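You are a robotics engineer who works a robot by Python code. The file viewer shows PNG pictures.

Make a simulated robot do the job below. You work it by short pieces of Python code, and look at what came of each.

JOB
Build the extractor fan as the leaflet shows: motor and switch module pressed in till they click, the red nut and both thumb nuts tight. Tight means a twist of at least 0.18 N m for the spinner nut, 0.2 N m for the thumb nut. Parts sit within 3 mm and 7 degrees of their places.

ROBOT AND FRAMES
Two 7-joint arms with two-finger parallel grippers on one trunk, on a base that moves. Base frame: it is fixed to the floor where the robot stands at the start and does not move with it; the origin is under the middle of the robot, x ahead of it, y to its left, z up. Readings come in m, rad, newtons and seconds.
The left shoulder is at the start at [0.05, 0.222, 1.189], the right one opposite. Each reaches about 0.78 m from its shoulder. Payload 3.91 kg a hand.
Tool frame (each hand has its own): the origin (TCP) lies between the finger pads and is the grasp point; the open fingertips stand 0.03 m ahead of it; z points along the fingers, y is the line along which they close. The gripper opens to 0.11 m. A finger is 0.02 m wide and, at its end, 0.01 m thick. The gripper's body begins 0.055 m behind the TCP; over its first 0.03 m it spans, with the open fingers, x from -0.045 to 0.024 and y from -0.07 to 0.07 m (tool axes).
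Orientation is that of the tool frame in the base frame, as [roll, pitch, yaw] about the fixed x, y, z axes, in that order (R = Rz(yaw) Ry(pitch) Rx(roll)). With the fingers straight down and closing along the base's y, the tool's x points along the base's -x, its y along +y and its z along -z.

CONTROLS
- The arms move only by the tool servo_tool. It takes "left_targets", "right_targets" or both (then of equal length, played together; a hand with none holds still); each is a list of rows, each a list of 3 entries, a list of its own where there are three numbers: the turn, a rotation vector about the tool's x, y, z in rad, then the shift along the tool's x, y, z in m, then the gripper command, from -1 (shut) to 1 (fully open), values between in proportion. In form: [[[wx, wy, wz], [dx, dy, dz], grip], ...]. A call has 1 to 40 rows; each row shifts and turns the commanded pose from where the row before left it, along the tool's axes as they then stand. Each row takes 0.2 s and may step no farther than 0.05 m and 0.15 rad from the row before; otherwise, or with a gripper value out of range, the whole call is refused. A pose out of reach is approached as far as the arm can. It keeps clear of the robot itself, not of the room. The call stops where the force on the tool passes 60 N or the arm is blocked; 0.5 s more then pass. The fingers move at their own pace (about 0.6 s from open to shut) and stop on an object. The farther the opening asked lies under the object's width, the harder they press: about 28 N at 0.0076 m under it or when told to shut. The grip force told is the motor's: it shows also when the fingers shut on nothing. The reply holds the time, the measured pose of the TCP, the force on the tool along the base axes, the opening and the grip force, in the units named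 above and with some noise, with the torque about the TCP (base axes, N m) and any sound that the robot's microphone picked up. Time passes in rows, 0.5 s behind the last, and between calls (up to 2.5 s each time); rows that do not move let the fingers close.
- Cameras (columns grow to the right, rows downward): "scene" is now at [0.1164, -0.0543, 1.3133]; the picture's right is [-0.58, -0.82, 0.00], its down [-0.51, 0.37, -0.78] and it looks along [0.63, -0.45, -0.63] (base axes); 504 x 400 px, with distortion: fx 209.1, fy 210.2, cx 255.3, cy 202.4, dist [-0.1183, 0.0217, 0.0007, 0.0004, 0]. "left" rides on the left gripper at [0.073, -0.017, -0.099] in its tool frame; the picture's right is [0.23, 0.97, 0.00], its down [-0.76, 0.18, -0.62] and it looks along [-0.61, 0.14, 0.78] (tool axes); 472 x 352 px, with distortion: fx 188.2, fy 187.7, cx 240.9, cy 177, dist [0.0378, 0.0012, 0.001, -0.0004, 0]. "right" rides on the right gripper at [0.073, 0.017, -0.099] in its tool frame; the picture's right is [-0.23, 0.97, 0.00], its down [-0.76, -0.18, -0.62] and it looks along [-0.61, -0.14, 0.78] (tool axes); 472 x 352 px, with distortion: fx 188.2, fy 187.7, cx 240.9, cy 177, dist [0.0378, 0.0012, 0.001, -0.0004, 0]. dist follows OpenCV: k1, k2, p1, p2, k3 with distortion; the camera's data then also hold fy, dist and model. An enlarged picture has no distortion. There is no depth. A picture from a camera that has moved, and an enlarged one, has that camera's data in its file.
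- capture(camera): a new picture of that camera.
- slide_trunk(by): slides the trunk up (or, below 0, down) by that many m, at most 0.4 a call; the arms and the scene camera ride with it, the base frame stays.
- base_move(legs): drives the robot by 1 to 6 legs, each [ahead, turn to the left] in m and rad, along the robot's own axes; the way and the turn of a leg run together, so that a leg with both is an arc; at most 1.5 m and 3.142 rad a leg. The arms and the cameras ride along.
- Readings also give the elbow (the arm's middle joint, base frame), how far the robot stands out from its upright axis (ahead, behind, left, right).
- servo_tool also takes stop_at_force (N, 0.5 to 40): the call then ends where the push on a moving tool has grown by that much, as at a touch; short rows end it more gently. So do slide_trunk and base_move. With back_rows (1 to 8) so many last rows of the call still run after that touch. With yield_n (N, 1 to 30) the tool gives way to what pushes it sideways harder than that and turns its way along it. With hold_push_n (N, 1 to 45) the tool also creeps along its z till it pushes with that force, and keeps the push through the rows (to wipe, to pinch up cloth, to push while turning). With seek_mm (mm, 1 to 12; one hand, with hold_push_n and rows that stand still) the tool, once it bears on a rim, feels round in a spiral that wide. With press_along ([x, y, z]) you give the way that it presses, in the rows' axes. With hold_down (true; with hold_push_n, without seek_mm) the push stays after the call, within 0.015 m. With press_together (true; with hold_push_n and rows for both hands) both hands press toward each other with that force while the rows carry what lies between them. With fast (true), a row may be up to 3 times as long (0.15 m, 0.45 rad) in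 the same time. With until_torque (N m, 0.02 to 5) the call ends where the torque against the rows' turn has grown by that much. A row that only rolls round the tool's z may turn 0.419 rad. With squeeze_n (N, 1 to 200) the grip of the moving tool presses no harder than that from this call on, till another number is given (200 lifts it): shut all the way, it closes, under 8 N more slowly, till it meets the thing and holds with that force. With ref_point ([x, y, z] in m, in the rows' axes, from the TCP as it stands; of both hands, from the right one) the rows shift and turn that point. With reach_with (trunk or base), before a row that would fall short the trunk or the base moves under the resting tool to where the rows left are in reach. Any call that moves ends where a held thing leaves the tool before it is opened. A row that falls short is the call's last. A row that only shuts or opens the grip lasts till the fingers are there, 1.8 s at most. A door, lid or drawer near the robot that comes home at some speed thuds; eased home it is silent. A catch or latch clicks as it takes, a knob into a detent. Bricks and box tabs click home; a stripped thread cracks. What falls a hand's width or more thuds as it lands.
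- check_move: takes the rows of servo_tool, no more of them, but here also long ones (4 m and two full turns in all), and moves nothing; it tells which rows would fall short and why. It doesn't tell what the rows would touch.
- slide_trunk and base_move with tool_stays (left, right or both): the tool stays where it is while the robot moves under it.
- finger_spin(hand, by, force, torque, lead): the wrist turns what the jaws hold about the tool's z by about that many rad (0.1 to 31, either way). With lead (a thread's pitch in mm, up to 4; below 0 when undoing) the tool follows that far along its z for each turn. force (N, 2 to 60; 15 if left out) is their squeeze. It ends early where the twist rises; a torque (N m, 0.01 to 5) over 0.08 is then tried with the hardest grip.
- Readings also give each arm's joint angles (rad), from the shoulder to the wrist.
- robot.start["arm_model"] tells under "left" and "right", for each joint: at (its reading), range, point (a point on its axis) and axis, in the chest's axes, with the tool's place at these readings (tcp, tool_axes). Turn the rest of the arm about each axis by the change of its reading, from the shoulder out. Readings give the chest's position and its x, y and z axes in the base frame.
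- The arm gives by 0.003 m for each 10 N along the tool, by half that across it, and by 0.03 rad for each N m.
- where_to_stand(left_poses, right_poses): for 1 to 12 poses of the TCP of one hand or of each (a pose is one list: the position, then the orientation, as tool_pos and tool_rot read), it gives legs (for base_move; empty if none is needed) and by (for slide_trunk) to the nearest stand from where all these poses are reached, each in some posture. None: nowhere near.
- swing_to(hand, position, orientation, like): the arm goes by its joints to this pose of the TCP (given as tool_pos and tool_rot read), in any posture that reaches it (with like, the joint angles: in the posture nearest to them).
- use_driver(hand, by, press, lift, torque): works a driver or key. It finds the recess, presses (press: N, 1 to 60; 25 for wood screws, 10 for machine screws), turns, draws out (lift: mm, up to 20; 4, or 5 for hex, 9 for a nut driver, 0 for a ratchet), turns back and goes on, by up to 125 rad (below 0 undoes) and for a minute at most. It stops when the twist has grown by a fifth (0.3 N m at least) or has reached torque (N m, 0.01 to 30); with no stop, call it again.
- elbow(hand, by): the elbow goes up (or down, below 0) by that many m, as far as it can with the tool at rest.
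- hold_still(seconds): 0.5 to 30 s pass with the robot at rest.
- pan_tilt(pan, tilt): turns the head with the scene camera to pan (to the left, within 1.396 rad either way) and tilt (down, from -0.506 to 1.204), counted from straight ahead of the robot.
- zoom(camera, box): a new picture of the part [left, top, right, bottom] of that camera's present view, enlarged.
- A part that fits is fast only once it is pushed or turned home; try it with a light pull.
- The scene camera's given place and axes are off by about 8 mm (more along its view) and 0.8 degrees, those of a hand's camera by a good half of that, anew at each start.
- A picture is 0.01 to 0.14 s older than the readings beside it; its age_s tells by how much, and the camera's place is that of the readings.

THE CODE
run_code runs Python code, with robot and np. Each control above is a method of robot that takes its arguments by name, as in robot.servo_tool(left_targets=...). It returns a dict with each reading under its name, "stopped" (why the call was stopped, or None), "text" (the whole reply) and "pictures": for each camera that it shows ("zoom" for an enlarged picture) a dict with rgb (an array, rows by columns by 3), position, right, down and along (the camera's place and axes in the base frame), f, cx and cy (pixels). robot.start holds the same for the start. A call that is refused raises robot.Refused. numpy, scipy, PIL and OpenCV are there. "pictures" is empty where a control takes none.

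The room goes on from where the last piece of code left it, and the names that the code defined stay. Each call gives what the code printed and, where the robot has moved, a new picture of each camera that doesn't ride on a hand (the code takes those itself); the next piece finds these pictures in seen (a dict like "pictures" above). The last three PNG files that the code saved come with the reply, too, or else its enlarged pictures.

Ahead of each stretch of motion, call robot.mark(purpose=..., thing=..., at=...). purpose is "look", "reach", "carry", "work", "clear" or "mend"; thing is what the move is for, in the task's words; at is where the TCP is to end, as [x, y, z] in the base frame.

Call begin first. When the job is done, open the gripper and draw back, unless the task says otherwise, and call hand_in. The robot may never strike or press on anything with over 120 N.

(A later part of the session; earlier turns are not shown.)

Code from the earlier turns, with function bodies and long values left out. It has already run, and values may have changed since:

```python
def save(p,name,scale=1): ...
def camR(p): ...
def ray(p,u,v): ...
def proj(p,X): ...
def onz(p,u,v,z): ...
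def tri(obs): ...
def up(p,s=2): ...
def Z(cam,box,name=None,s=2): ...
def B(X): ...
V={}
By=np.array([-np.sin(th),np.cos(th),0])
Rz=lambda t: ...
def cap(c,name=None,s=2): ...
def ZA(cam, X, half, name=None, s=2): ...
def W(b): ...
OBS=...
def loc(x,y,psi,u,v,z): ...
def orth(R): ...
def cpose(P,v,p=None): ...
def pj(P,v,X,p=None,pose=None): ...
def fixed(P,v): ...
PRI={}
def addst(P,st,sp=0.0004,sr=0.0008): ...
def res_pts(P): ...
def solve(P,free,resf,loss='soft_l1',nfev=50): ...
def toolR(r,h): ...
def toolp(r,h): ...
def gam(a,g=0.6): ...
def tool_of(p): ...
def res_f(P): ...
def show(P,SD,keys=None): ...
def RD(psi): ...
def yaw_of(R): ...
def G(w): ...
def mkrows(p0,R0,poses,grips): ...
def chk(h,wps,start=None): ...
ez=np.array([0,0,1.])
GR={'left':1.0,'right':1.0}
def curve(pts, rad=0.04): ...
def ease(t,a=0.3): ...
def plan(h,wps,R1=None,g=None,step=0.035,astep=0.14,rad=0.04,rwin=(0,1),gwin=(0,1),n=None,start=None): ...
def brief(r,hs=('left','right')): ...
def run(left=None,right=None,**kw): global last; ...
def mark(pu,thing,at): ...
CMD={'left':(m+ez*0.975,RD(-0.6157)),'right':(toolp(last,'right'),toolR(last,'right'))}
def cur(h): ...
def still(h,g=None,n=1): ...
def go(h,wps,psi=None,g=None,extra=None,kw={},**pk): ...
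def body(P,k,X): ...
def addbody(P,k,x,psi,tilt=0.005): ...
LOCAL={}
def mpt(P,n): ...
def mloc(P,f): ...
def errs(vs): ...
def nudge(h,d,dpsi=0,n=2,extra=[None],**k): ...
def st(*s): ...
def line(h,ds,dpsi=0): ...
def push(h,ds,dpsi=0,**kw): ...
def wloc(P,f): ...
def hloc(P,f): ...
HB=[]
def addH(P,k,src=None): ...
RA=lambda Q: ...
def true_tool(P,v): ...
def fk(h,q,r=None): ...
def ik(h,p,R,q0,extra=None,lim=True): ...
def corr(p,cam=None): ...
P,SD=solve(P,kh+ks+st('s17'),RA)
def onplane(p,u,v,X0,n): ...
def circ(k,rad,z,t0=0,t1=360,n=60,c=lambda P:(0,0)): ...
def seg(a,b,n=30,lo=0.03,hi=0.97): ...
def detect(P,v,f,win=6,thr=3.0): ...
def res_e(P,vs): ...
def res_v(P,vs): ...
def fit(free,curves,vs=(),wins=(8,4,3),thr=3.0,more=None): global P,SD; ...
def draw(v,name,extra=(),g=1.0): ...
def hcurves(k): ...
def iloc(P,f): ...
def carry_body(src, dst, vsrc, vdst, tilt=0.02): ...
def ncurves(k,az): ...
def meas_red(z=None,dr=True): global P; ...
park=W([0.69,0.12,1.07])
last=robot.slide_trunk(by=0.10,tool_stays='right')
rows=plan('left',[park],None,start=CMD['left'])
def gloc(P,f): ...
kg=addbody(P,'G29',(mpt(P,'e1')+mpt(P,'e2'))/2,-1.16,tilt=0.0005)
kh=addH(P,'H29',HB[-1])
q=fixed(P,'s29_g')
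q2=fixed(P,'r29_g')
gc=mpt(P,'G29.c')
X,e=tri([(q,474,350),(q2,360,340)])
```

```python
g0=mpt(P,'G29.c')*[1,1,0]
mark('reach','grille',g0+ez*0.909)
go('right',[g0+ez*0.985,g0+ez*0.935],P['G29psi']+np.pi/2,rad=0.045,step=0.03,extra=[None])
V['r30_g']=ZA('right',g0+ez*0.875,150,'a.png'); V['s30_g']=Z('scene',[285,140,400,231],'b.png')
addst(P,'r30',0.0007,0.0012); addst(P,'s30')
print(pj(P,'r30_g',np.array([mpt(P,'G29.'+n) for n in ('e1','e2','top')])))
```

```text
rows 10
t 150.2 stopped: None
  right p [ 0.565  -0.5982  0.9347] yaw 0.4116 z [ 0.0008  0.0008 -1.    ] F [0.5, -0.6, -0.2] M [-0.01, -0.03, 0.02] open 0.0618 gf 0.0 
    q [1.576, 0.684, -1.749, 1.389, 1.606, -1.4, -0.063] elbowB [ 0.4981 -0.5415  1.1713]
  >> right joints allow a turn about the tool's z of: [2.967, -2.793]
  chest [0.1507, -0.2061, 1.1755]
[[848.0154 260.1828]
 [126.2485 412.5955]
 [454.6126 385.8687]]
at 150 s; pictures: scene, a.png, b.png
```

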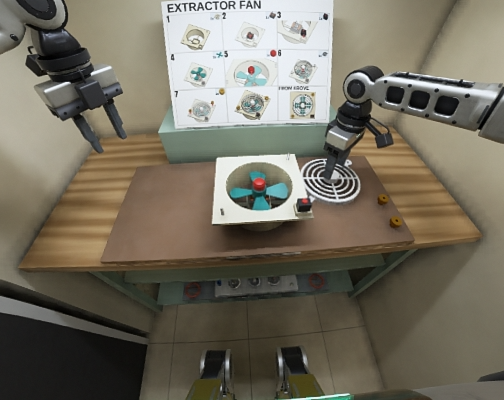

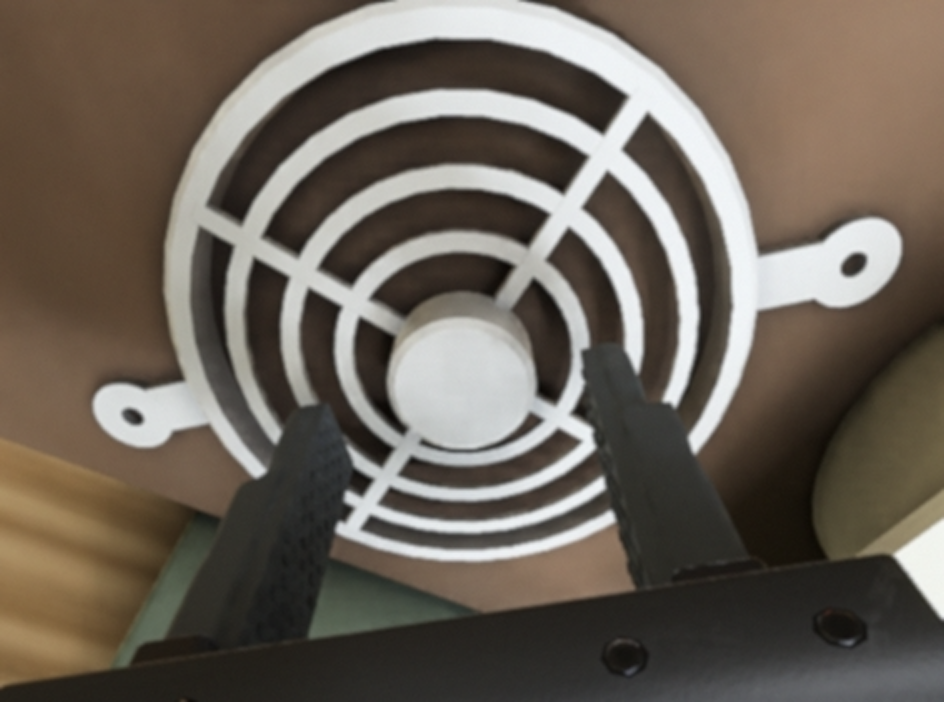

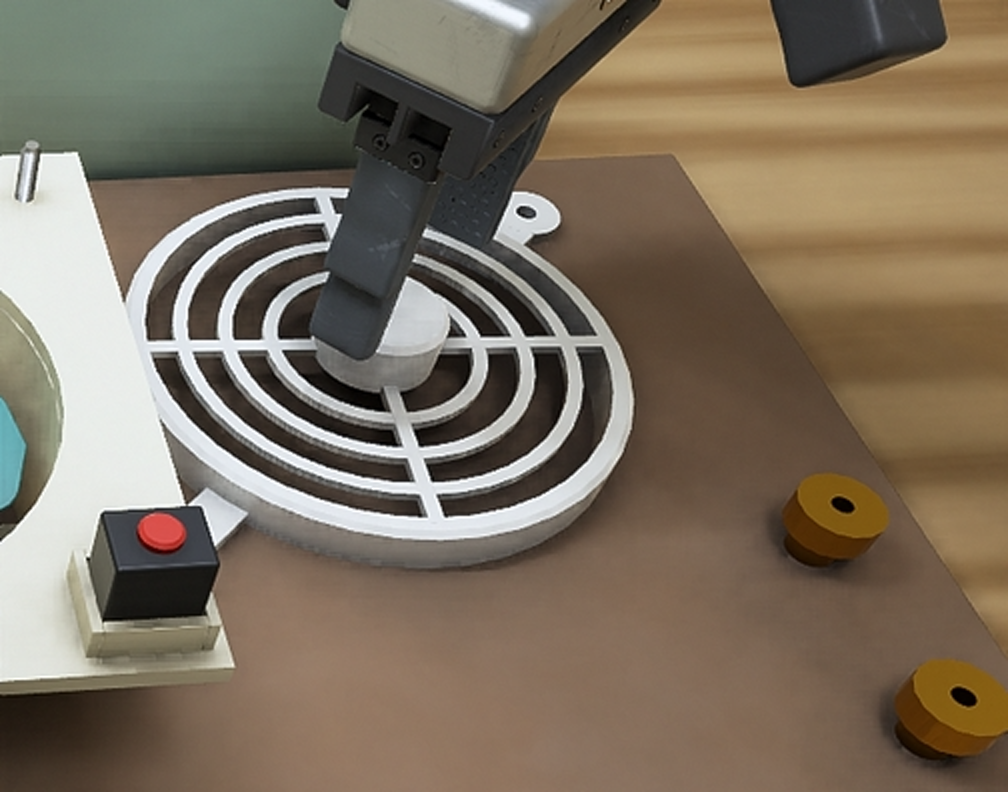

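```python
OBS['r30_g']={'G29.e1':(853,264),'G29.e2':(132,416),'G29.top':(462,390)}
OBS['s30_g']={'G29.e2':(526,212),'matBR':(672,155),'n1':(963,697),'n2':(842,504),'H29.hFR':(236,666),'H29.hBR':(78,152),'H29.tBR':(31,146)}
fit(kg+st('r29','s29','r30','s30')+['ge','gtop'],{},['s29_h','s29_g','r29_g','r30_g','s30_g'],wins=())
q=fixed(P,'r30_g'); q2=fixed(P,'s30_g'); gc=mpt(P,'G29.c')
for a,b in [((248,241),(574,341)),((621,142),(425,487)),((535,264),(398,419)),((358,305),(479,343))]:
    X,e=tri([(q,*a),(q2,*b)]); print(X,e,np.linalg.norm((X-gc)[:2]))
for v_ in (230,252,164,188,88,115,40): print(np.linalg.norm((onz(q,455,v_,0.8765)-gc)[:2]))
print(true_tool(P,'r30_g')[0]-CMD['right'][0],[round(P[k],4) for k in st('r30')])
```

```text
G29x 0.5647±0.0004; G29y -0.5980±0.0003; G29z 0.8657±0.0006; G29psi -1.1597±0.0018; G29a -0.0001±0.0005; G29b -0.0000±0.0005; ge 0.1119±0.0004; gtop 0.0265±0.0005
edge rms 0.2904912666834806
[ 0.539  -0.6566  0.8801] [0.0012 0.0012] 0.06397940636130843
[ 0.5028 -0.5721  0.88  ] [0.0007 0.0007] 0.0671198145185718
[ 0.533  -0.5843  0.8767] [0.0003 0.0003] 0.03450847256935273
[ 0.5512 -0.6287  0.8785] [0.001 0.001] 0.03354185361467255
0.036662559536166484
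0.031278938291385144
0.05149898272394989
0.046318790548359946
0.0664790041033906
0.061389101705666464
0.07496148447723106
[-0.0009  0.0001 -0.0003] [np.float64(-0.0014), np.float64(-0.0008), np.float64(-0.0003), np.float64(0.0004), np.float64(-0.0004), np.float64(0.0001)]
at 150 s; pictures: none, as the robot has not moved
```

```python
g0=mpt(P,'G29.c')*[1,1,0]
go('right',[g0+[0.0005,0,0.910]],n=3,extra=[None,-1.0])
assert 0.036<last['right_opening']<0.043
hc=mpt(P,'H29.c')*[1,1,0]
mark('carry','grille',hc+ez*0.982)
go('right',[g0+ez*0.94-By*0.006,g0+ez*1.04-By*0.008,hc+ez*1.04,hc+ez*1.011],P['H29psi']-np.pi/4+np.pi/2,rad=[0.02,0.04,0.029],rwin=(0.4,0.9),step=0.028,extra=[None,None])
V['r31_g']=ZA('right',hc+ez*0.96,185,'a.png'); V['s31_g']=Z('scene',[195,130,335,241],'b.png'); cap('left','c.png')
```

```text
rows 5
t 152.1 stopped: None
  right p [ 0.5644 -0.5977  0.9091] yaw 0.4156 z [-0.002  0.002 -1.   ] F [0.2, 0.4, -0.5] M [-0.09, -0.03, -0.03] open 0.039 gf 28.0 
    q [1.525, 0.674, -1.756, 1.372, 1.58, -1.356, -0.066] elbowB [ 0.503  -0.5416  1.1645]
  >> left_mean force: [-0.05, 0.02, 0.06]
  >> right_mean force: [0.19, -0.45, 0.04]
  >> right joints allow a turn about the tool's z of: [2.967, -2.793]
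  chest [0.1506, -0.2061, 1.1755]
rows 20
t 156.2 stopped: None
  right p [ 0.5676 -0.3881  1.011 ] yaw 0.4656 z [ 0.0016 -0.001  -1.    ] F [-0.3, 0.1, -1.0] M [0.02, -0.02, -0.01] open 0.039 gf 28.2 
    q [1.698, 0.309, -1.658, 1.545, 1.691, -1.525, 0.414] elbowB [ 0.5431 -0.442   1.2116]
  >> left_mean force: [-0.1, 0.35, 0.24]
  >> right_mean force: [-0.02, 0.1, -0.83]
  >> right joints allow a turn about the tool's z of: [2.618, -3.316]
  chest [0.1524, -0.2046, 1.1761]
at 156 s; pictures: scene, a.png, b.png, c.png
```

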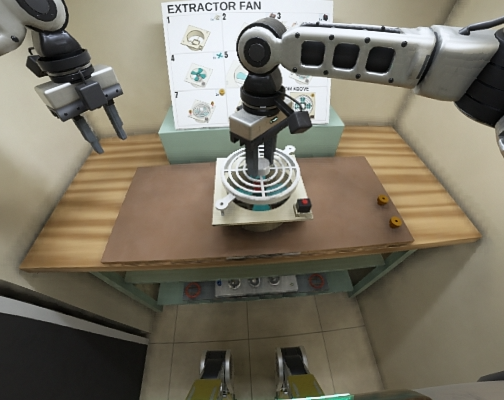

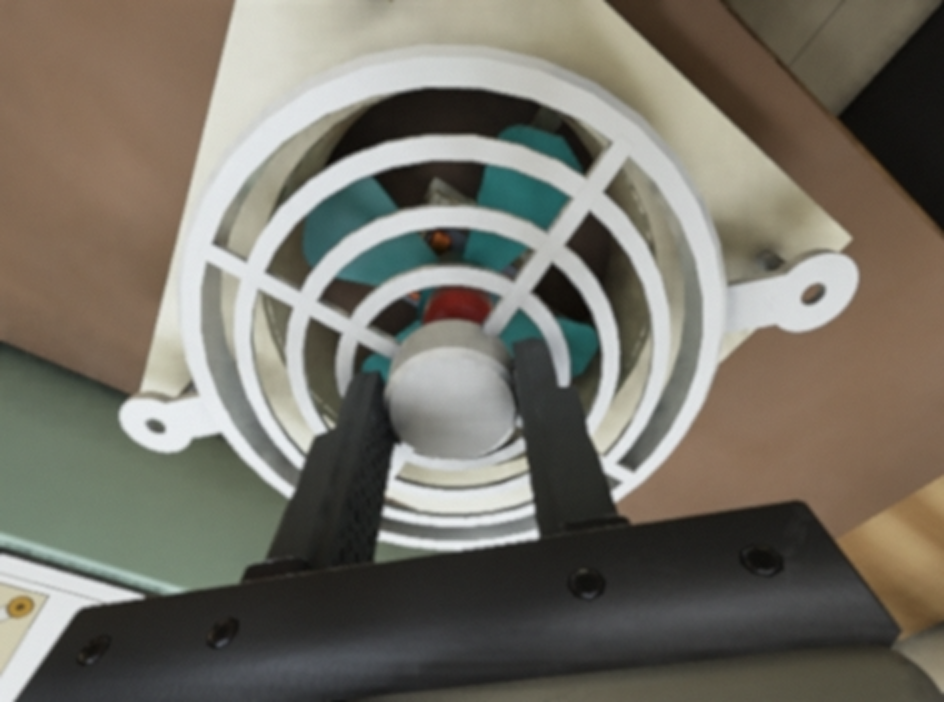

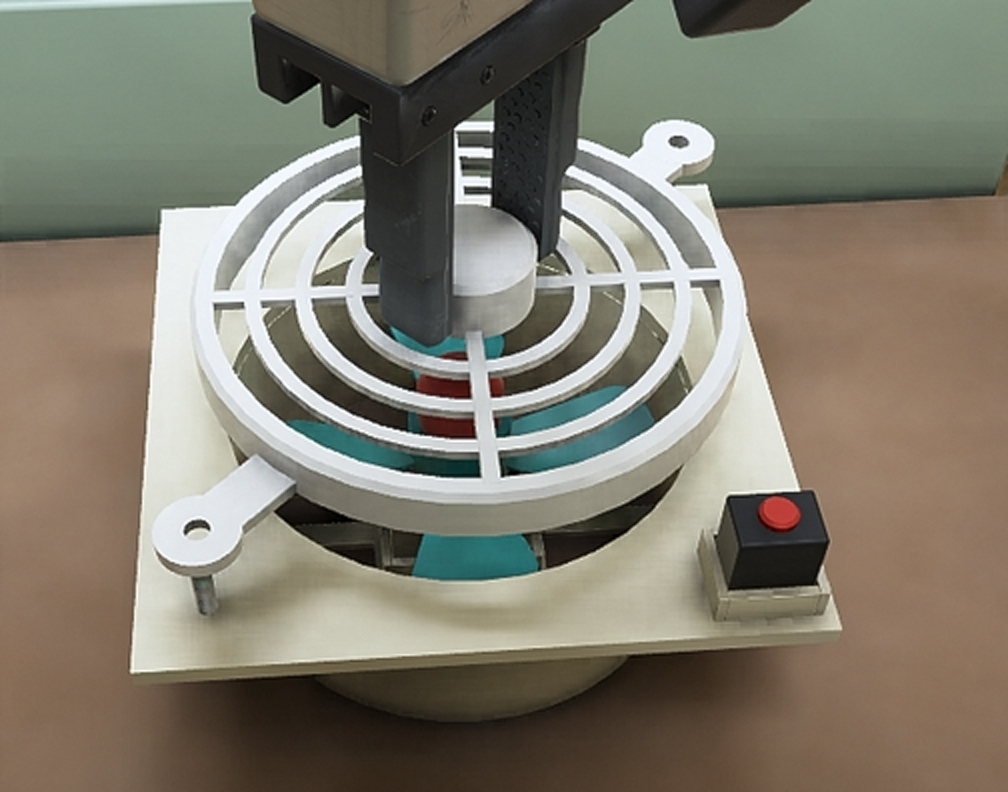

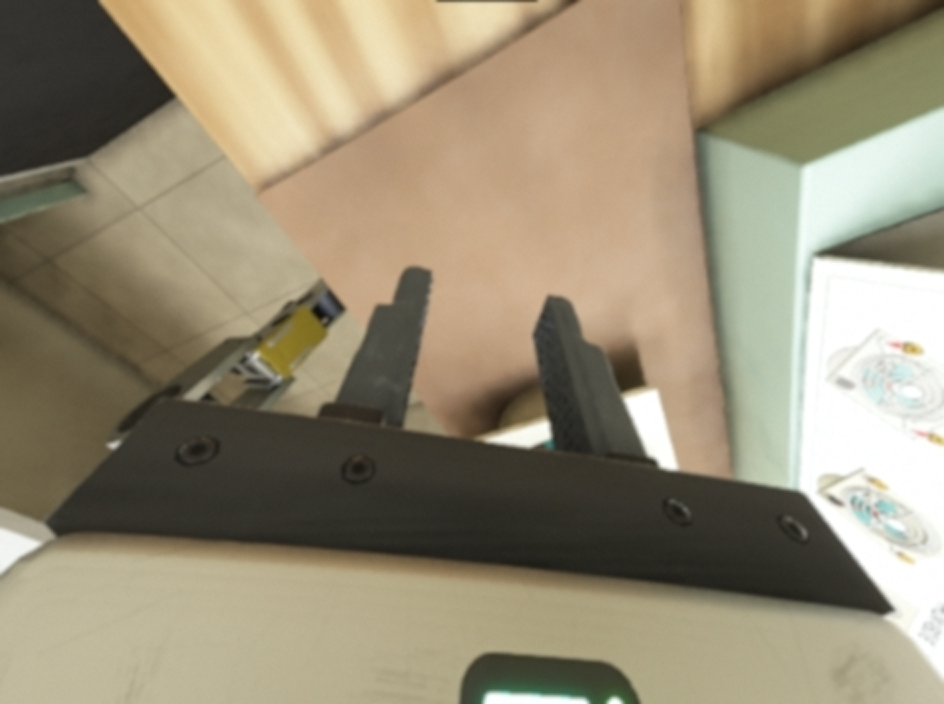

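```python
kg=addbody(P,'G31',hc+ez*0.9665,P['H29psi']-np.pi/4,tilt=0.02); addst(P,'r31',0.001,0.0012); addst(P,'s31')
OBS['r31_g']={'G31.e1':(813,293),'G31.e2':(155,426),'H29.hFL':(853,238)}
OBS['s31_g']={'G31.e1':(197,530),'G31.e2':(678,142),'H29.hFL':(131,673),'H29.hFR':(843,629),'H29.hBL':(162,210),'H29.hBR':(707,185)}
P.update(gr1=0.0315,gr2=0.0365,gr3=0.0465,gr4=0.0515,gr5=0.0615,gr6=0.0665,gri=0.075,gz=0.011)
def gcurves(k): return [circ(k,f'gr{i}','gz',n=40) for i in (1,2,3,4,5,6,'i')]+[circ(k,'ghr',0,n=14,c=lambda P,s=s:(s*P['ge'],0)) for s in (-1,1)]
def gcurves_s(k,az):  # only silhouette edges of the top faces
    a=az-np.degrees(P[k+'psi'])
    return [circ(k,f'gr{i}','gz',a-70,a+70,20) for i in (1,3,5,'i')]+[circ(k,f'gr{i}','gz',a+110,a+250,20) for i in (2,4,6)]+[circ(k,'ghr',0,n=14,c=lambda P,s=s:(s*P['ge'],0)) for s in (-1,1)]
fit(kg+st('r31','s31')+['gz','ghr','gri']+[f'gr{i}' for i in range(1,7)],{'r31_g':hcurves('H29')[1:]+gcurves('G31'),'s31_g':hcurves('H29')[1:]+gcurves_s('G31',157)},wins=(4,3))
def gneed(k):
    a=mpt(P,'H29.tFL')-mpt(P,k+'.e1'); b=mpt(P,'H29.tBR')-mpt(P,k+'.e2'); dp=P['H29psi']-np.pi/4-P[k+'psi']; print('need',a,b,dp); return (a+b)/2,dp
gneed('G31'); print(true_tool(P,'r31_g')[0]-CMD['right'][0])
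draw('r31_g','a.png');draw('s31_g','b.png')
```

```text
G31x 0.5678±0.0001; G31y -0.3885±0.0001; G31z 0.9669±0.0002; G31psi -1.1077±0.0012; G31a -0.0029±0.0013; G31b -0.0032±0.0018; gz 0.0109±0.0001; ghr 0.0033±0.0001; gri 0.0756±0.0001; gr1 0.0316±0.0001; gr2 0.0367±0.0001; gr3 0.0465±0.0001; gr4 0.0517±0.0001; gr5 0.0616±0.0001; gr6 0.0666±0.0001
edge rms 0.640980838168832
need [-0.0002  0.0014 -0.0146] [ 0.0006  0.0015 -0.0155] 0.0034632652640327333
[-0.0014 -0.0016 -0.0005]
at 156 s; pictures: a.png, b.png
```

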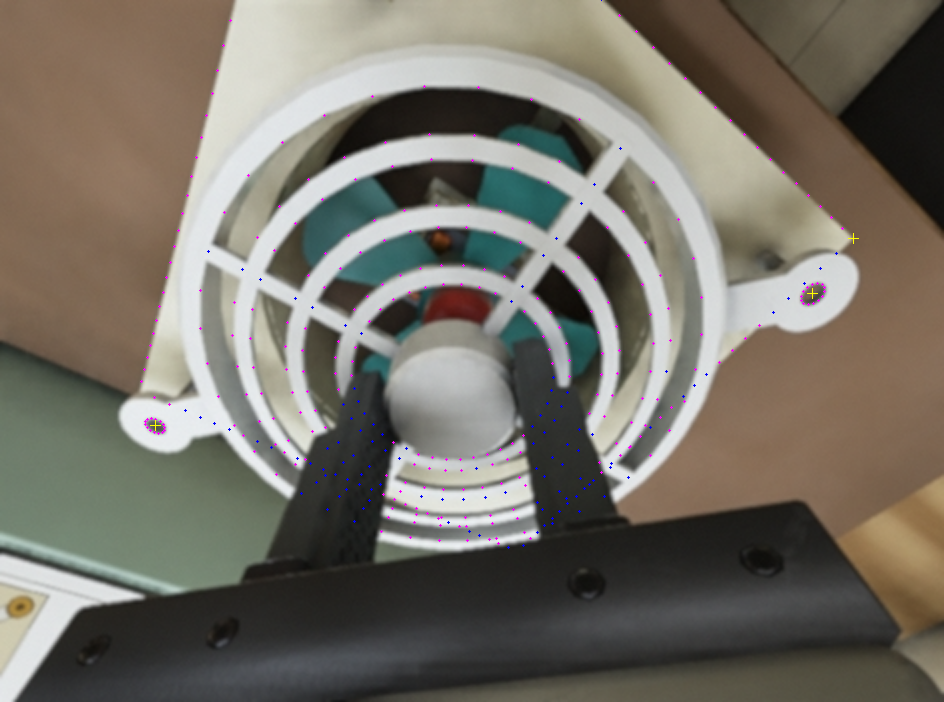

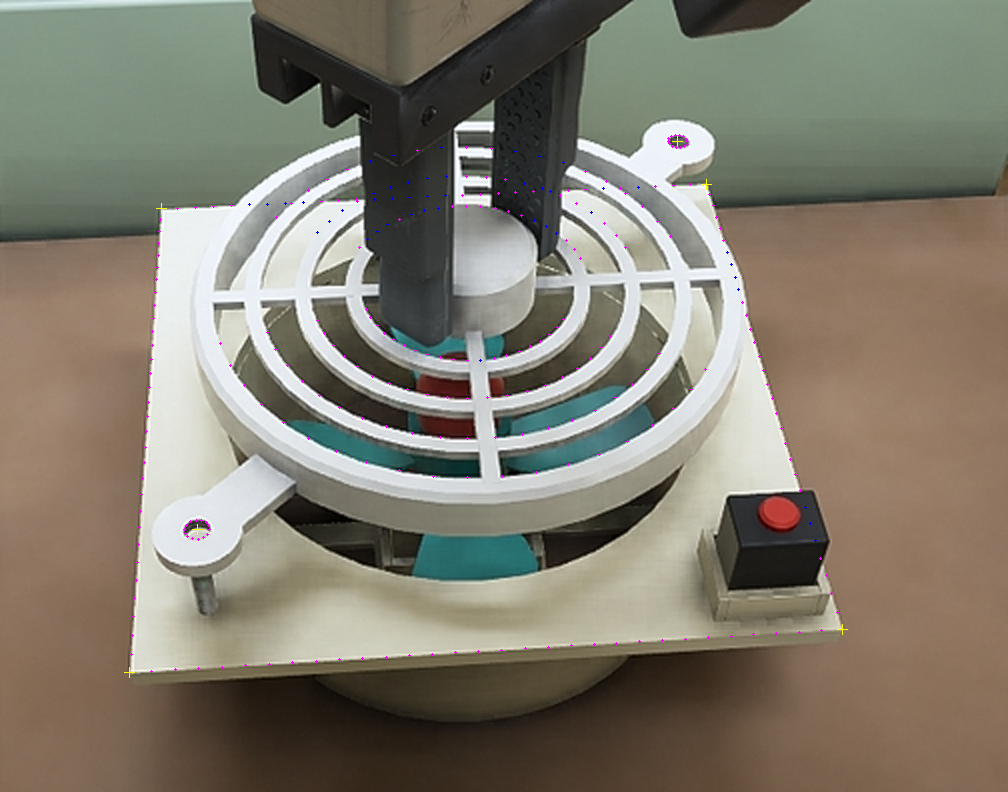

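```python
def meas_g(n,prev):
    global P
    V[f'r{n}_g']=ZA('right',hc+ez*0.95,185); V[f's{n}_g']=Z('scene',[195,130,335,241]); addst(P,f'r{n}',0.001,0.0012); addst(P,f's{n}')
    for i in range(3): P[f'Nr{n}_{i}']=P[f'Nr{prev}_{i}']
    k=f'G{n}'; kg=carry_body(f'G{prev}',k,f'r{prev}_g',f'r{n}_g')
    fit(kg+st(f'r{n}',f's{n}'),{f'r{n}_g':hcurves('H29')[1:]+gcurves(k),f's{n}_g':hcurves('H29')[1:]+gcurves_s(k,157)},wins=(6,4,3))
    draw(f'r{n}_g','a.png');draw(f's{n}_g','b.png'); return gneed(k)
r=push('right',[[0.0002,0.0011,-0.004],[0,0,-0.003],[0,0,-0.0015],[0,0,0]],0.003,stop_at_force=3)
d,dp=meas_g(32,31)
```

```text
t 157.2 stopped: None
  right p [ 0.5661 -0.3874  1.0034] yaw 0.4746 z [ 0.0012 -0.0023 -1.    ] F [-0.6, 0.1, -1.5] M [0.02, 0.02, -0.01] open 0.039 gf 28.0 
    q [1.682, 0.305, -1.665, 1.55, 1.676, -1.513, 0.412] elbowB [ 0.545  -0.4423  1.209 ]
  >> right joints allow a turn about the tool's z of: [2.618, -3.316]
  chest [0.1524, -0.2047, 1.1761]
G32x 0.5670±0.0001; G32y -0.3869±0.0001; G32z 0.9581±0.0001; G32psi -1.0992±0.0011; G32a -0.0034±0.0013; G32b -0.0023±0.0015
edge rms 0.5071880408208658
need [ 0.0015  0.0002 -0.0059] [ 0.0006 -0.0006 -0.0067] -0.004994816550672798
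at 157 s; pictures: scene, a.png, b.png
```

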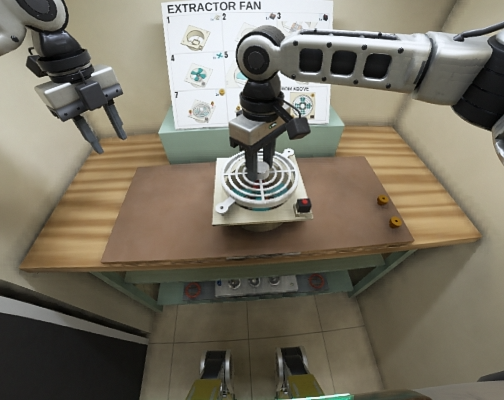

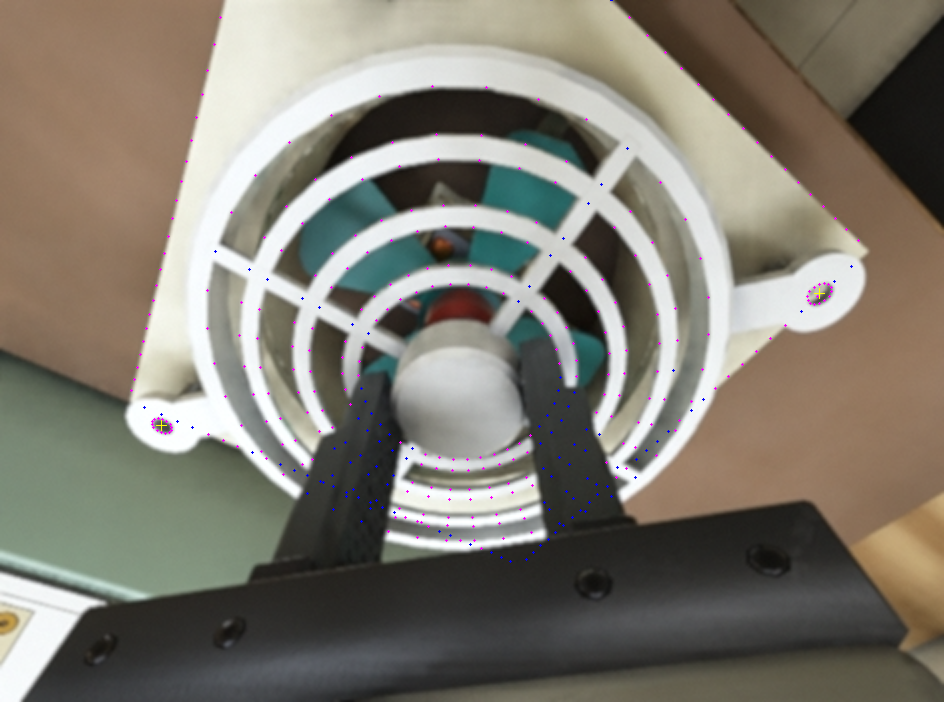

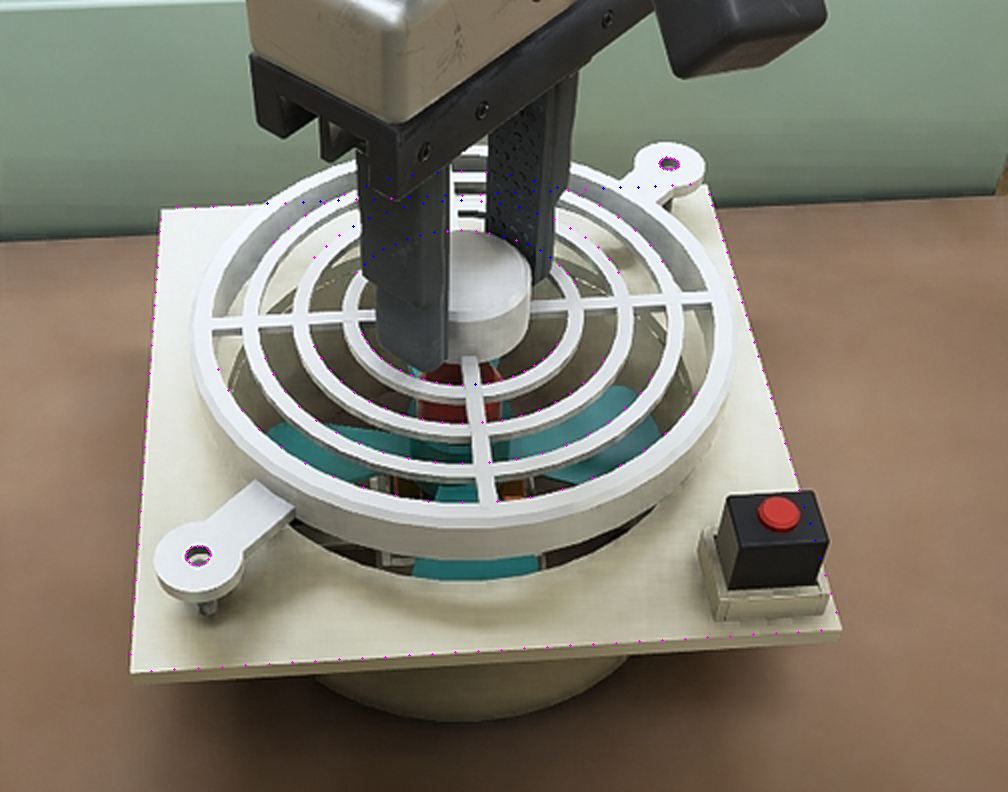

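```python
r=push('right',[[0.0009,-0.0002,-0.0003],[0,0,-0.001],[0,0,-0.0015],[0,0,-0.002]]+[[0,0,-0.003]]*7+[[0,0,-0.001]],-0.0035,stop_at_force=3.5)
d,dp=meas_g(33,32)
```

```text
t 160.0 stopped: stopped in row 12 (right hand): the force on the tool changed by as much as was asked; the commanded pose now lies on the row's line, as far along as the tool got
  right p [ 0.5683 -0.3863  0.9811] yaw 0.4746 z [-0.0015 -0.0014 -1.    ] F [0.3, -0.2, 0.0] M [0.11, 0.05, -0.02] open 0.039 gf 28.5 
    q [1.66, 0.3, -1.705, 1.543, 1.66, -1.466, 0.408] elbowB [ 0.546  -0.4383  1.2036]
  >> right joints allow a turn about the tool's z of: [2.618, -3.316]
  >> stopped in row 12 (right hand): the force on the tool changed by as much as was asked; the commanded pose now lies on the row's line, as far along as the tool got
  chest [0.1523, -0.2046, 1.1759]
G33x 0.5680±0.0001; G33y -0.3866±0.0001; G33z 0.9369±0.0001; G33psi -1.1002±0.0012; G33a -0.0019±0.0014; G33b 0.0004±0.0016
edge rms 0.5415710502298008
need [ 0.0004 -0.0002  0.0151] [-0.0003 -0.0008  0.0148] -0.00402218730309456
at 160 s; pictures: scene, a.png, b.png
```

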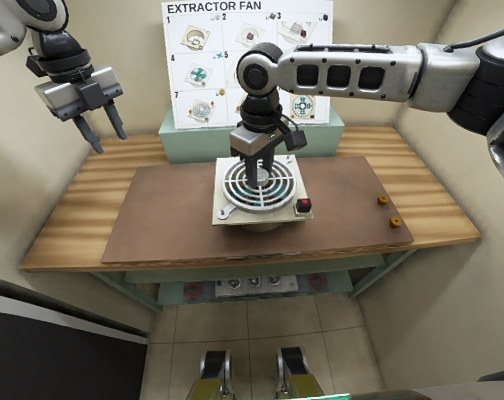

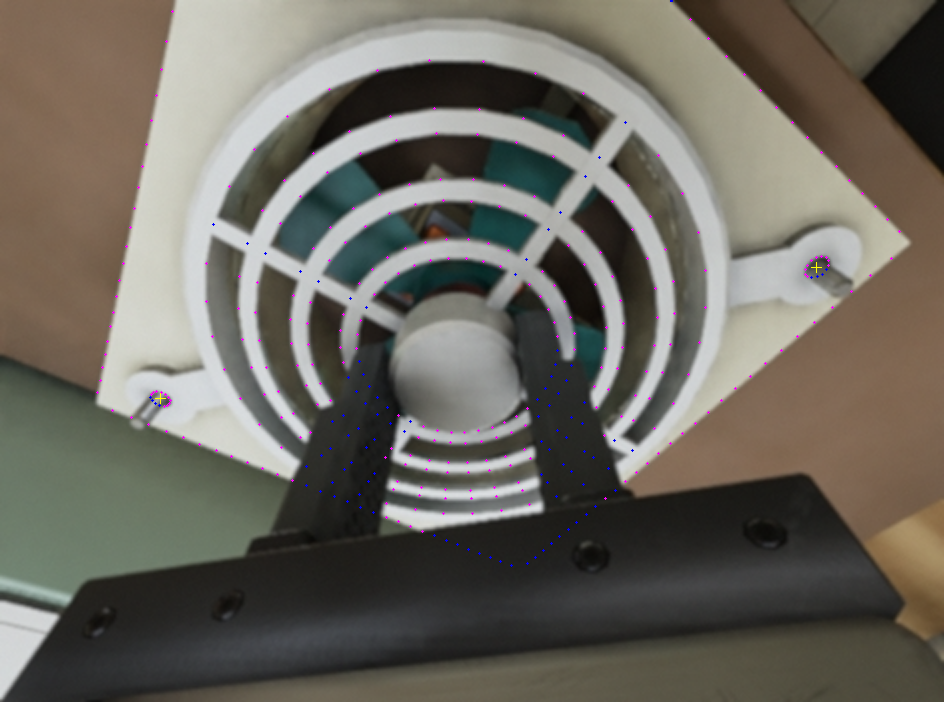

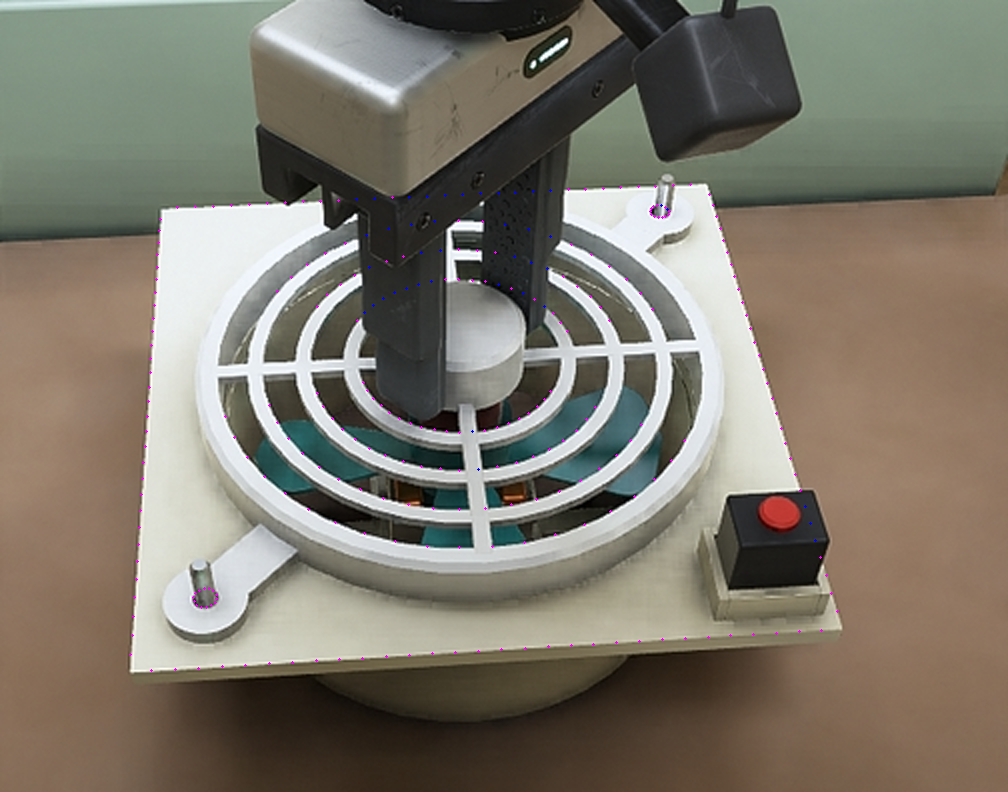

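```python
t2=mpt(P,'n2')*[1,1,0]; t1=mpt(P,'n1')*[1,1,0]
mark('clear','grille',hc+ez*1.02)
GR['right']=G(0.054)
rows=plan('right',[hc+ez*1.025,t2+ez*1.025,t2+ez*0.94],RD(0.2),start=CMD['right'],rad=[0.025,0.07],rwin=(0.2,0.95))
print(robot.check_move(right_targets=rows)['text'])
run(right=still('right'))
mark('reach','thumb nut',t2+ez*0.897)
run(right=rows+still('right')); CMD['right']=(t2+ez*0.94,RD(0.2))
print(cur('right')[0]-CMD['right'][0])
V['r34_t']=ZA('right',t2+ez*0.875,45,'a.png'); V['s34_t']=ZA('scene',(t1+t2)/2+ez*0.88,42,'b.png'); V['r34_u']=ZA('right',t1+ez*0.875,55,'c.png')
```

```text
every row is in reach
t 160.6 stopped: None
  right p [ 0.5683 -0.3864  0.981 ] yaw 0.4696 z [-0.0021 -0.0004 -1.    ] F [1.2, -0.8, -0.2] M [0.04, 0.02, 0.02] open 0.054 gf 0.0 
    q [1.658, 0.3, -1.705, 1.543, 1.66, -1.466, 0.414] elbowB [ 0.546  -0.4383  1.2036]
  >> left_mean force: [-0.17, 0.0, -0.25]
  >> right_mean force: [-0.15, -0.08, 0.02]
  >> right joints allow a turn about the tool's z of: [2.618, -3.316]
  chest [0.1524, -0.2046, 1.176]
t 164.3 stopped: None
  right p [ 0.4499 -0.6845  0.94  ] yaw 0.2036 z [-0.0027  0.0031 -1.    ] F [0.6, 0.2, -0.6] M [0.01, 0.0, 0.01] open 0.054 gf 0.1 
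    q [1.613, 1.133, -1.778, 1.703, 1.567, -1.401, 0.014] elbowB [ 0.3977 -0.6305  1.1775]
  >> right joints allow a turn about the tool's z of: [2.967, -2.967]
  chest [0.1524, -0.2046, 1.1762]
[0.0002 0.0002 0.    ]
at 164 s; pictures: scene, a.png, b.png, c.png
```

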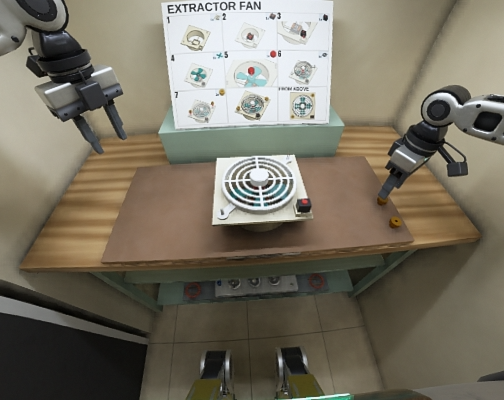

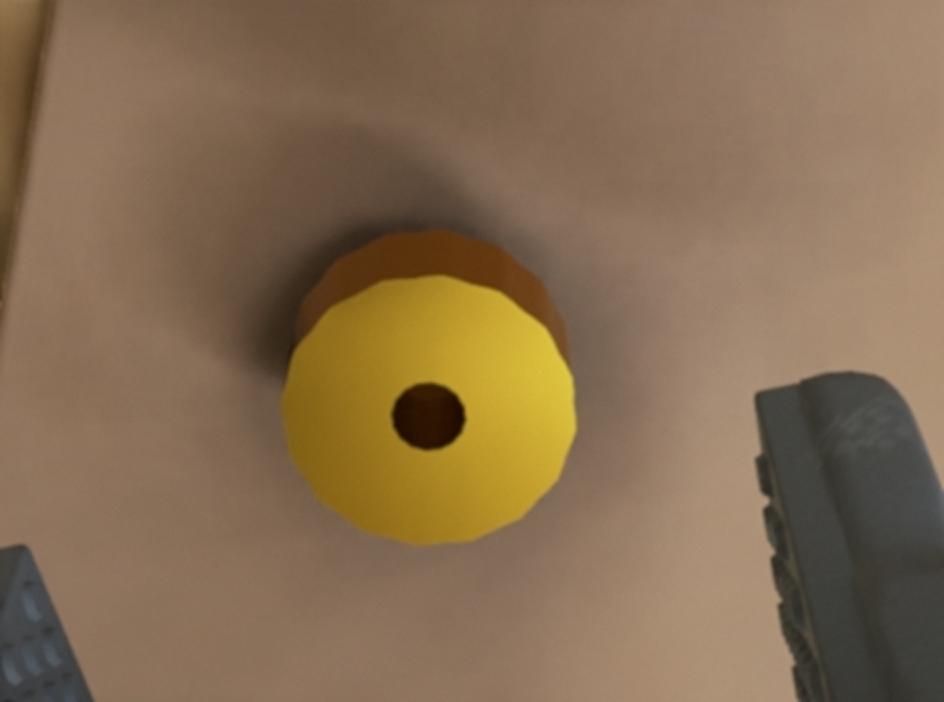

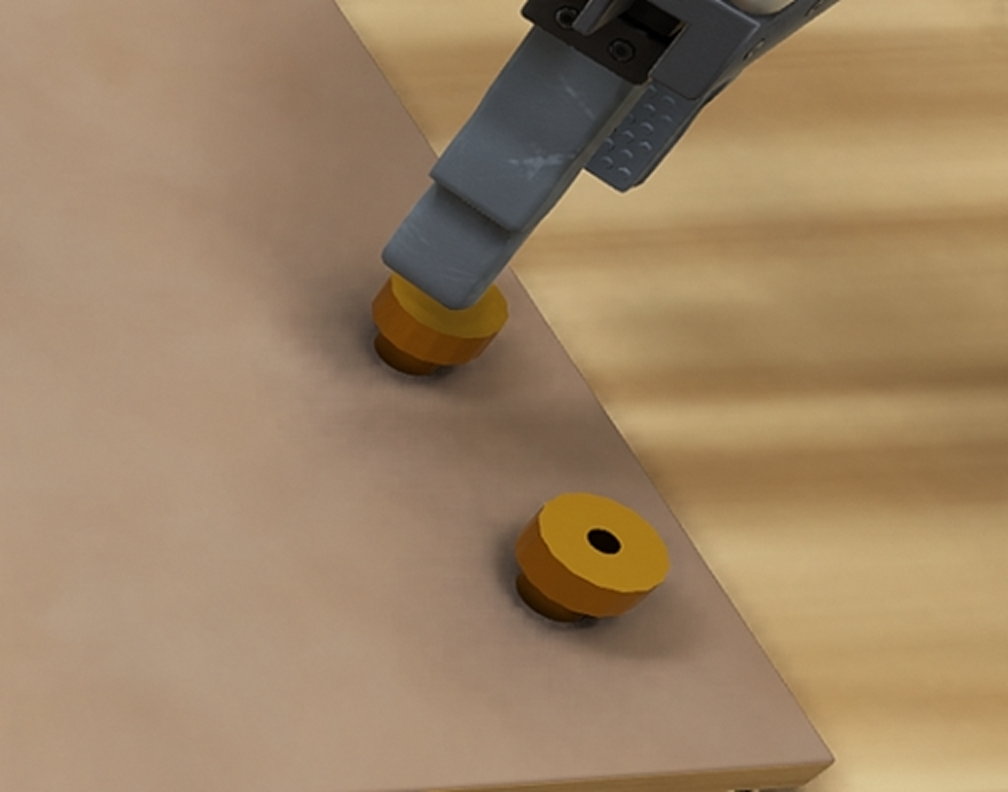

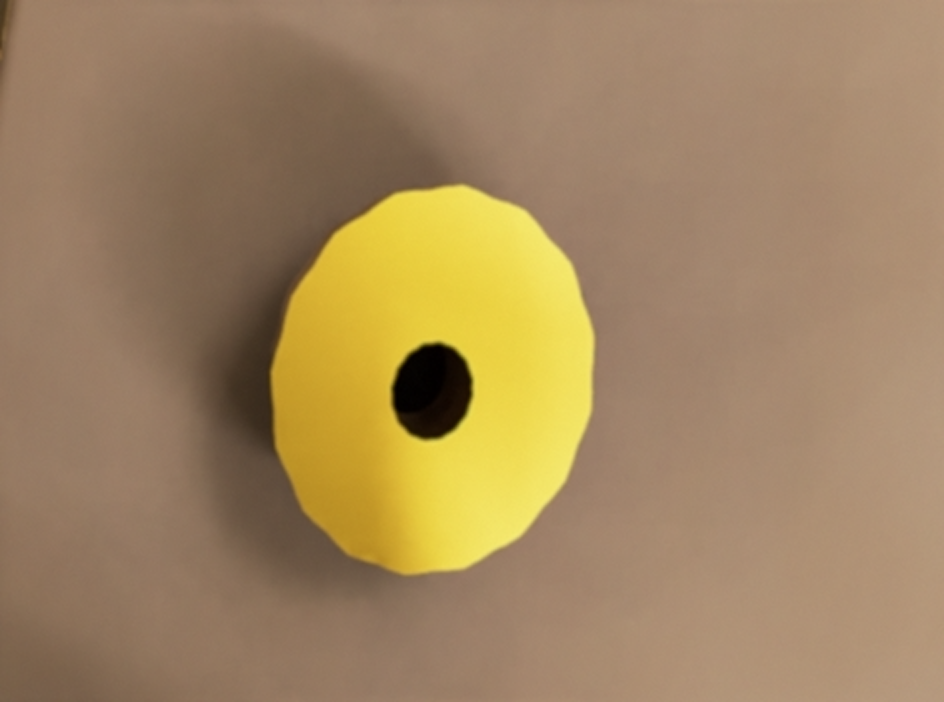

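```python
LOCAL['T']=lambda P,f:[0,0,0]
P.update(tr0=0.0033,tr1=0.013,tz1=-0.010,tr2=0.008,tz2=-0.021)
def addT(k,x,tilt):
    ks=addbody(P,k,x,0,tilt); PRI[k+'psi']=(0,0.001); return ks
ka=addT('T2',mpt(P,'n2'),0.0005); kb=addT('T1',mpt(P,'n1'),0.0005); addst(P,'r34',0.001,0.0012); addst(P,'s34')
OBS['r34_t']={'T2.c':(428,416)}; OBS['r34_u']={'T1.c':(432,391)}; OBS['s34_t']={'T1.c':(604,541),'matFR':(834,761)}
for v in ('s30_g','s29_g'): OBS[v].update({'T1.c':OBS[v]['n1'],'T2.c':OBS[v]['n2']})
def tcurves(k,az,neck=False): return [circ(k,'tr0',0,n=24),circ(k,'tr1',0,n=61),circ(k,'tr1','tz1',az-60,az+60,25)]+([circ(k,'tr2','tz2',az-55,az+55,20)] if neck else [])
fit(ka+kb+st('r34','s34')+['tr0','tr1','tz1','tr2','tz2'],{'r34_t':tcurves('T2',178),'r34_u':tcurves('T1',178)[:2],'s34_t':tcurves('T1',105,True),'s30_g':tcurves('T1',105,True)+tcurves('T2',112,True)},['s29_g'],wins=(10,5,3),thr=1.5)
draw('r34_t','a.png');draw('s34_t','b.png')
q=fixed(P,'r34_t')
for u,v in [(384,279),(443,274),(499,289),(543,323),(472,541),(414,545)]:
    x=onz(q,u,v,P['T2z'])-mpt(P,'T2.c'); print(np.hypot(*x[:2]),np.degrees(np.arctan2(x[1],x[0]))%22.5)
q=fixed(P,'r34_u')
for u,v in [(397,193),(464,184),(526,209),(465,569),(407,575)]:
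    x=onz(q,u,v,P['T1z'])-mpt(P,'T1.c'); print(np.hypot(*x[:2]),np.degrees(np.arctan2(x[1],x[0]))%22.5)
q=fixed(P,'s33_g'); print('ring outer',[np.linalg.norm((onz(q,u,v,0.946)-mpt(P,'G33.c'))[:2]) for u,v in [(196,390),(724,380)]])
print(true_tool(P,'r34_t')[0]-CMD['right'][0])
```

```text
T2x 0.4483±0.0004; T2y -0.6834±0.0009; T2z 0.8817±0.0008; T2psi -0.0000±0.0010; T2a 0.0000±0.0005; T2b 0.0000±0.0005; T1x 0.3819±0.0002; T1y -0.6617±0.0009; T1z 0.8816±0.0008; T1psi 0.0000±0.0010; T1a 0.0001±0.0005; T1b -0.0000±0.0005; tr0 0.0032±0.0000; tr1 0.0129±0.0000; tz1 -0.0099±0.0001; tr2 0.0076±0.0004; tz2 -0.0208±0.0004
edge rms 0.6568105129317398
0.01308860282588168 14.695932042558695
0.01310466561649867 15.331203256087917
0.013201133034502367 16.453953287957205
0.013136458290166771 17.77809661025762
0.013099594013724944 15.958254401136525
0.01302664678897714 14.847238657584898
0.013013465069927201 15.128439125506219
0.013105287071438858 15.305292828910524
0.013134316927150332 15.480046782526898
0.013165164186420452 15.923806339614865
0.013086241942742442 16.732332851996965
ring outer [np.float64(0.08254457237860824), np.float64(0.08287789776742868)]
[-0.0004  0.0001 -0.0001]
at 164 s; pictures: a.png, b.png
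```

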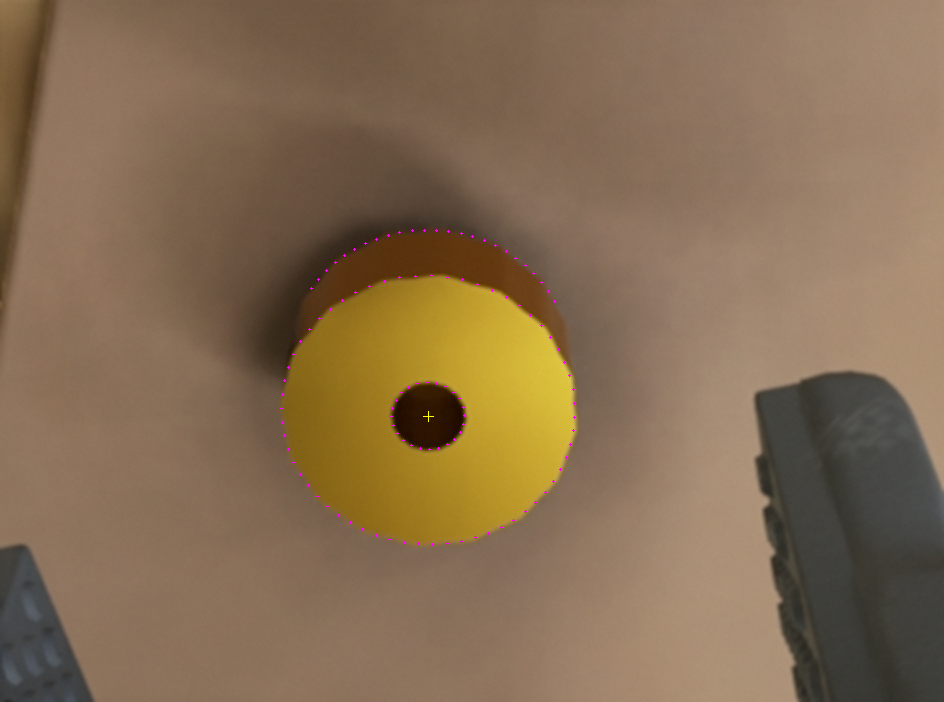

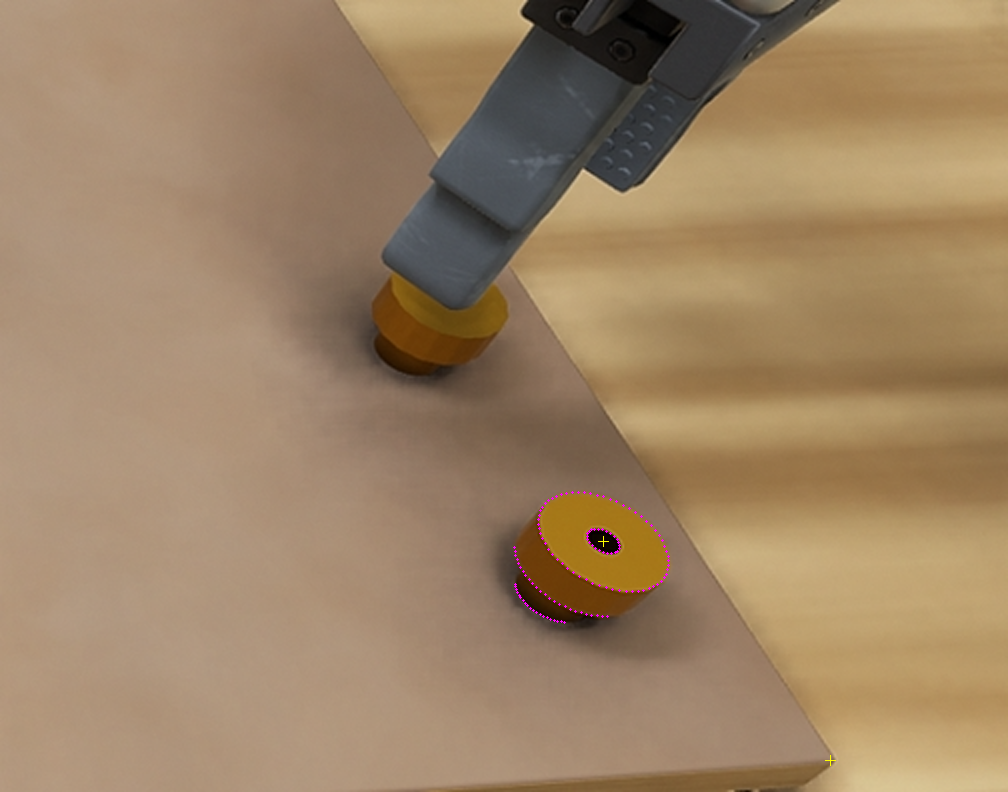

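```python
Lc=corr(cap('left')); Sc=corr(cap('scene')); X,e=tri([(Lc,815,257),(Sc,350,258)]); print('leaflet foot',B(X),e)
sB=mpt(P,'H29.tBR')*[1,1,0]; sF=mpt(P,'H29.tFL')*[1,1,0]; print(B(sB),B(sF))
t2=mpt(P,'T2.c')*[1,1,0]
go('right',[t2+[0.0002,0,0.9037]],0.077,n=4,extra=[None,-1.0])
assert 0.023<last['right_opening']<0.028
mark('carry','thumb nut',sB+ez*0.985)
go('right',[t2+ez*1.03,sB+ez*1.03,sB+ez*1.003],rad=[0.09,0.027],step=0.03,extra=[None,None])
def pics_t(n,s,z=0.97):
    V[f'r{n}_n']=Z('right',[50,0,430,283]); V[f'r{n}_z']=ZA('right',s+ez*z,55); V[f's{n}_n']=Z('scene',[195,130,335,241]); V[f's{n}_z']=ZA('scene',s+ez*0.96,42)
    addst(P,f'r{n}',0.001,0.0012); addst(P,f's{n}',0.0003,0.0005)
pics_t(35,sB); save(V['r35_n'],'a.png');save(V['r35_z'],'b.png');save(V['s35_z'],'c.png')
```

```text
leaflet foot [0.8441 0.0395 0.9741] [0.0004 0.0004]
[ 0.7451 -0.254   0.    ] [ 0.5836 -0.0988  0.    ]
rows 6
t 166.2 stopped: None
  right p [ 0.4493 -0.6835  0.9043] yaw 0.0826 z [-0.0021  0.0014 -1.    ] F [0.7, -0.1, 0.1] M [0.01, 0.03, -0.03] open 0.0252 gf 28.0 
    q [1.534, 1.114, -1.794, 1.679, 1.529, -1.319, 0.14] elbowB [ 0.4066 -0.6276  1.1667]
  >> left_mean force: [-0.07, 0.07, -0.11]
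  >> right_mean force: [0.23, 0.02, -0.01]
  >> right joints allow a turn about the tool's z of: [2.793, -3.142]
  chest [0.1524, -0.2046, 1.1762]
rows 20
t 170.3 stopped: None
  right p [ 0.6188 -0.487   1.0033] yaw 0.0826 z [-0.0021  0.0014 -1.    ] F [0.3, 0.1, -0.5] M [0.0, 0.01, -0.01] open 0.0252 gf 27.8 
    q [1.674, 0.363, -1.686, 1.232, 1.689, -1.531, 0.429] elbowB [ 0.5428 -0.4581  1.2046]
  >> left_mean force: [-0.03, -0.33, -0.23]
  >> right_mean force: [0.02, -0.04, -0.76]
  >> right joints allow a turn about the tool's z of: [2.618, -3.316]
  chest [0.1523, -0.2058, 1.1775]
at 170 s; pictures: scene, a.png, b.png, c.png
```

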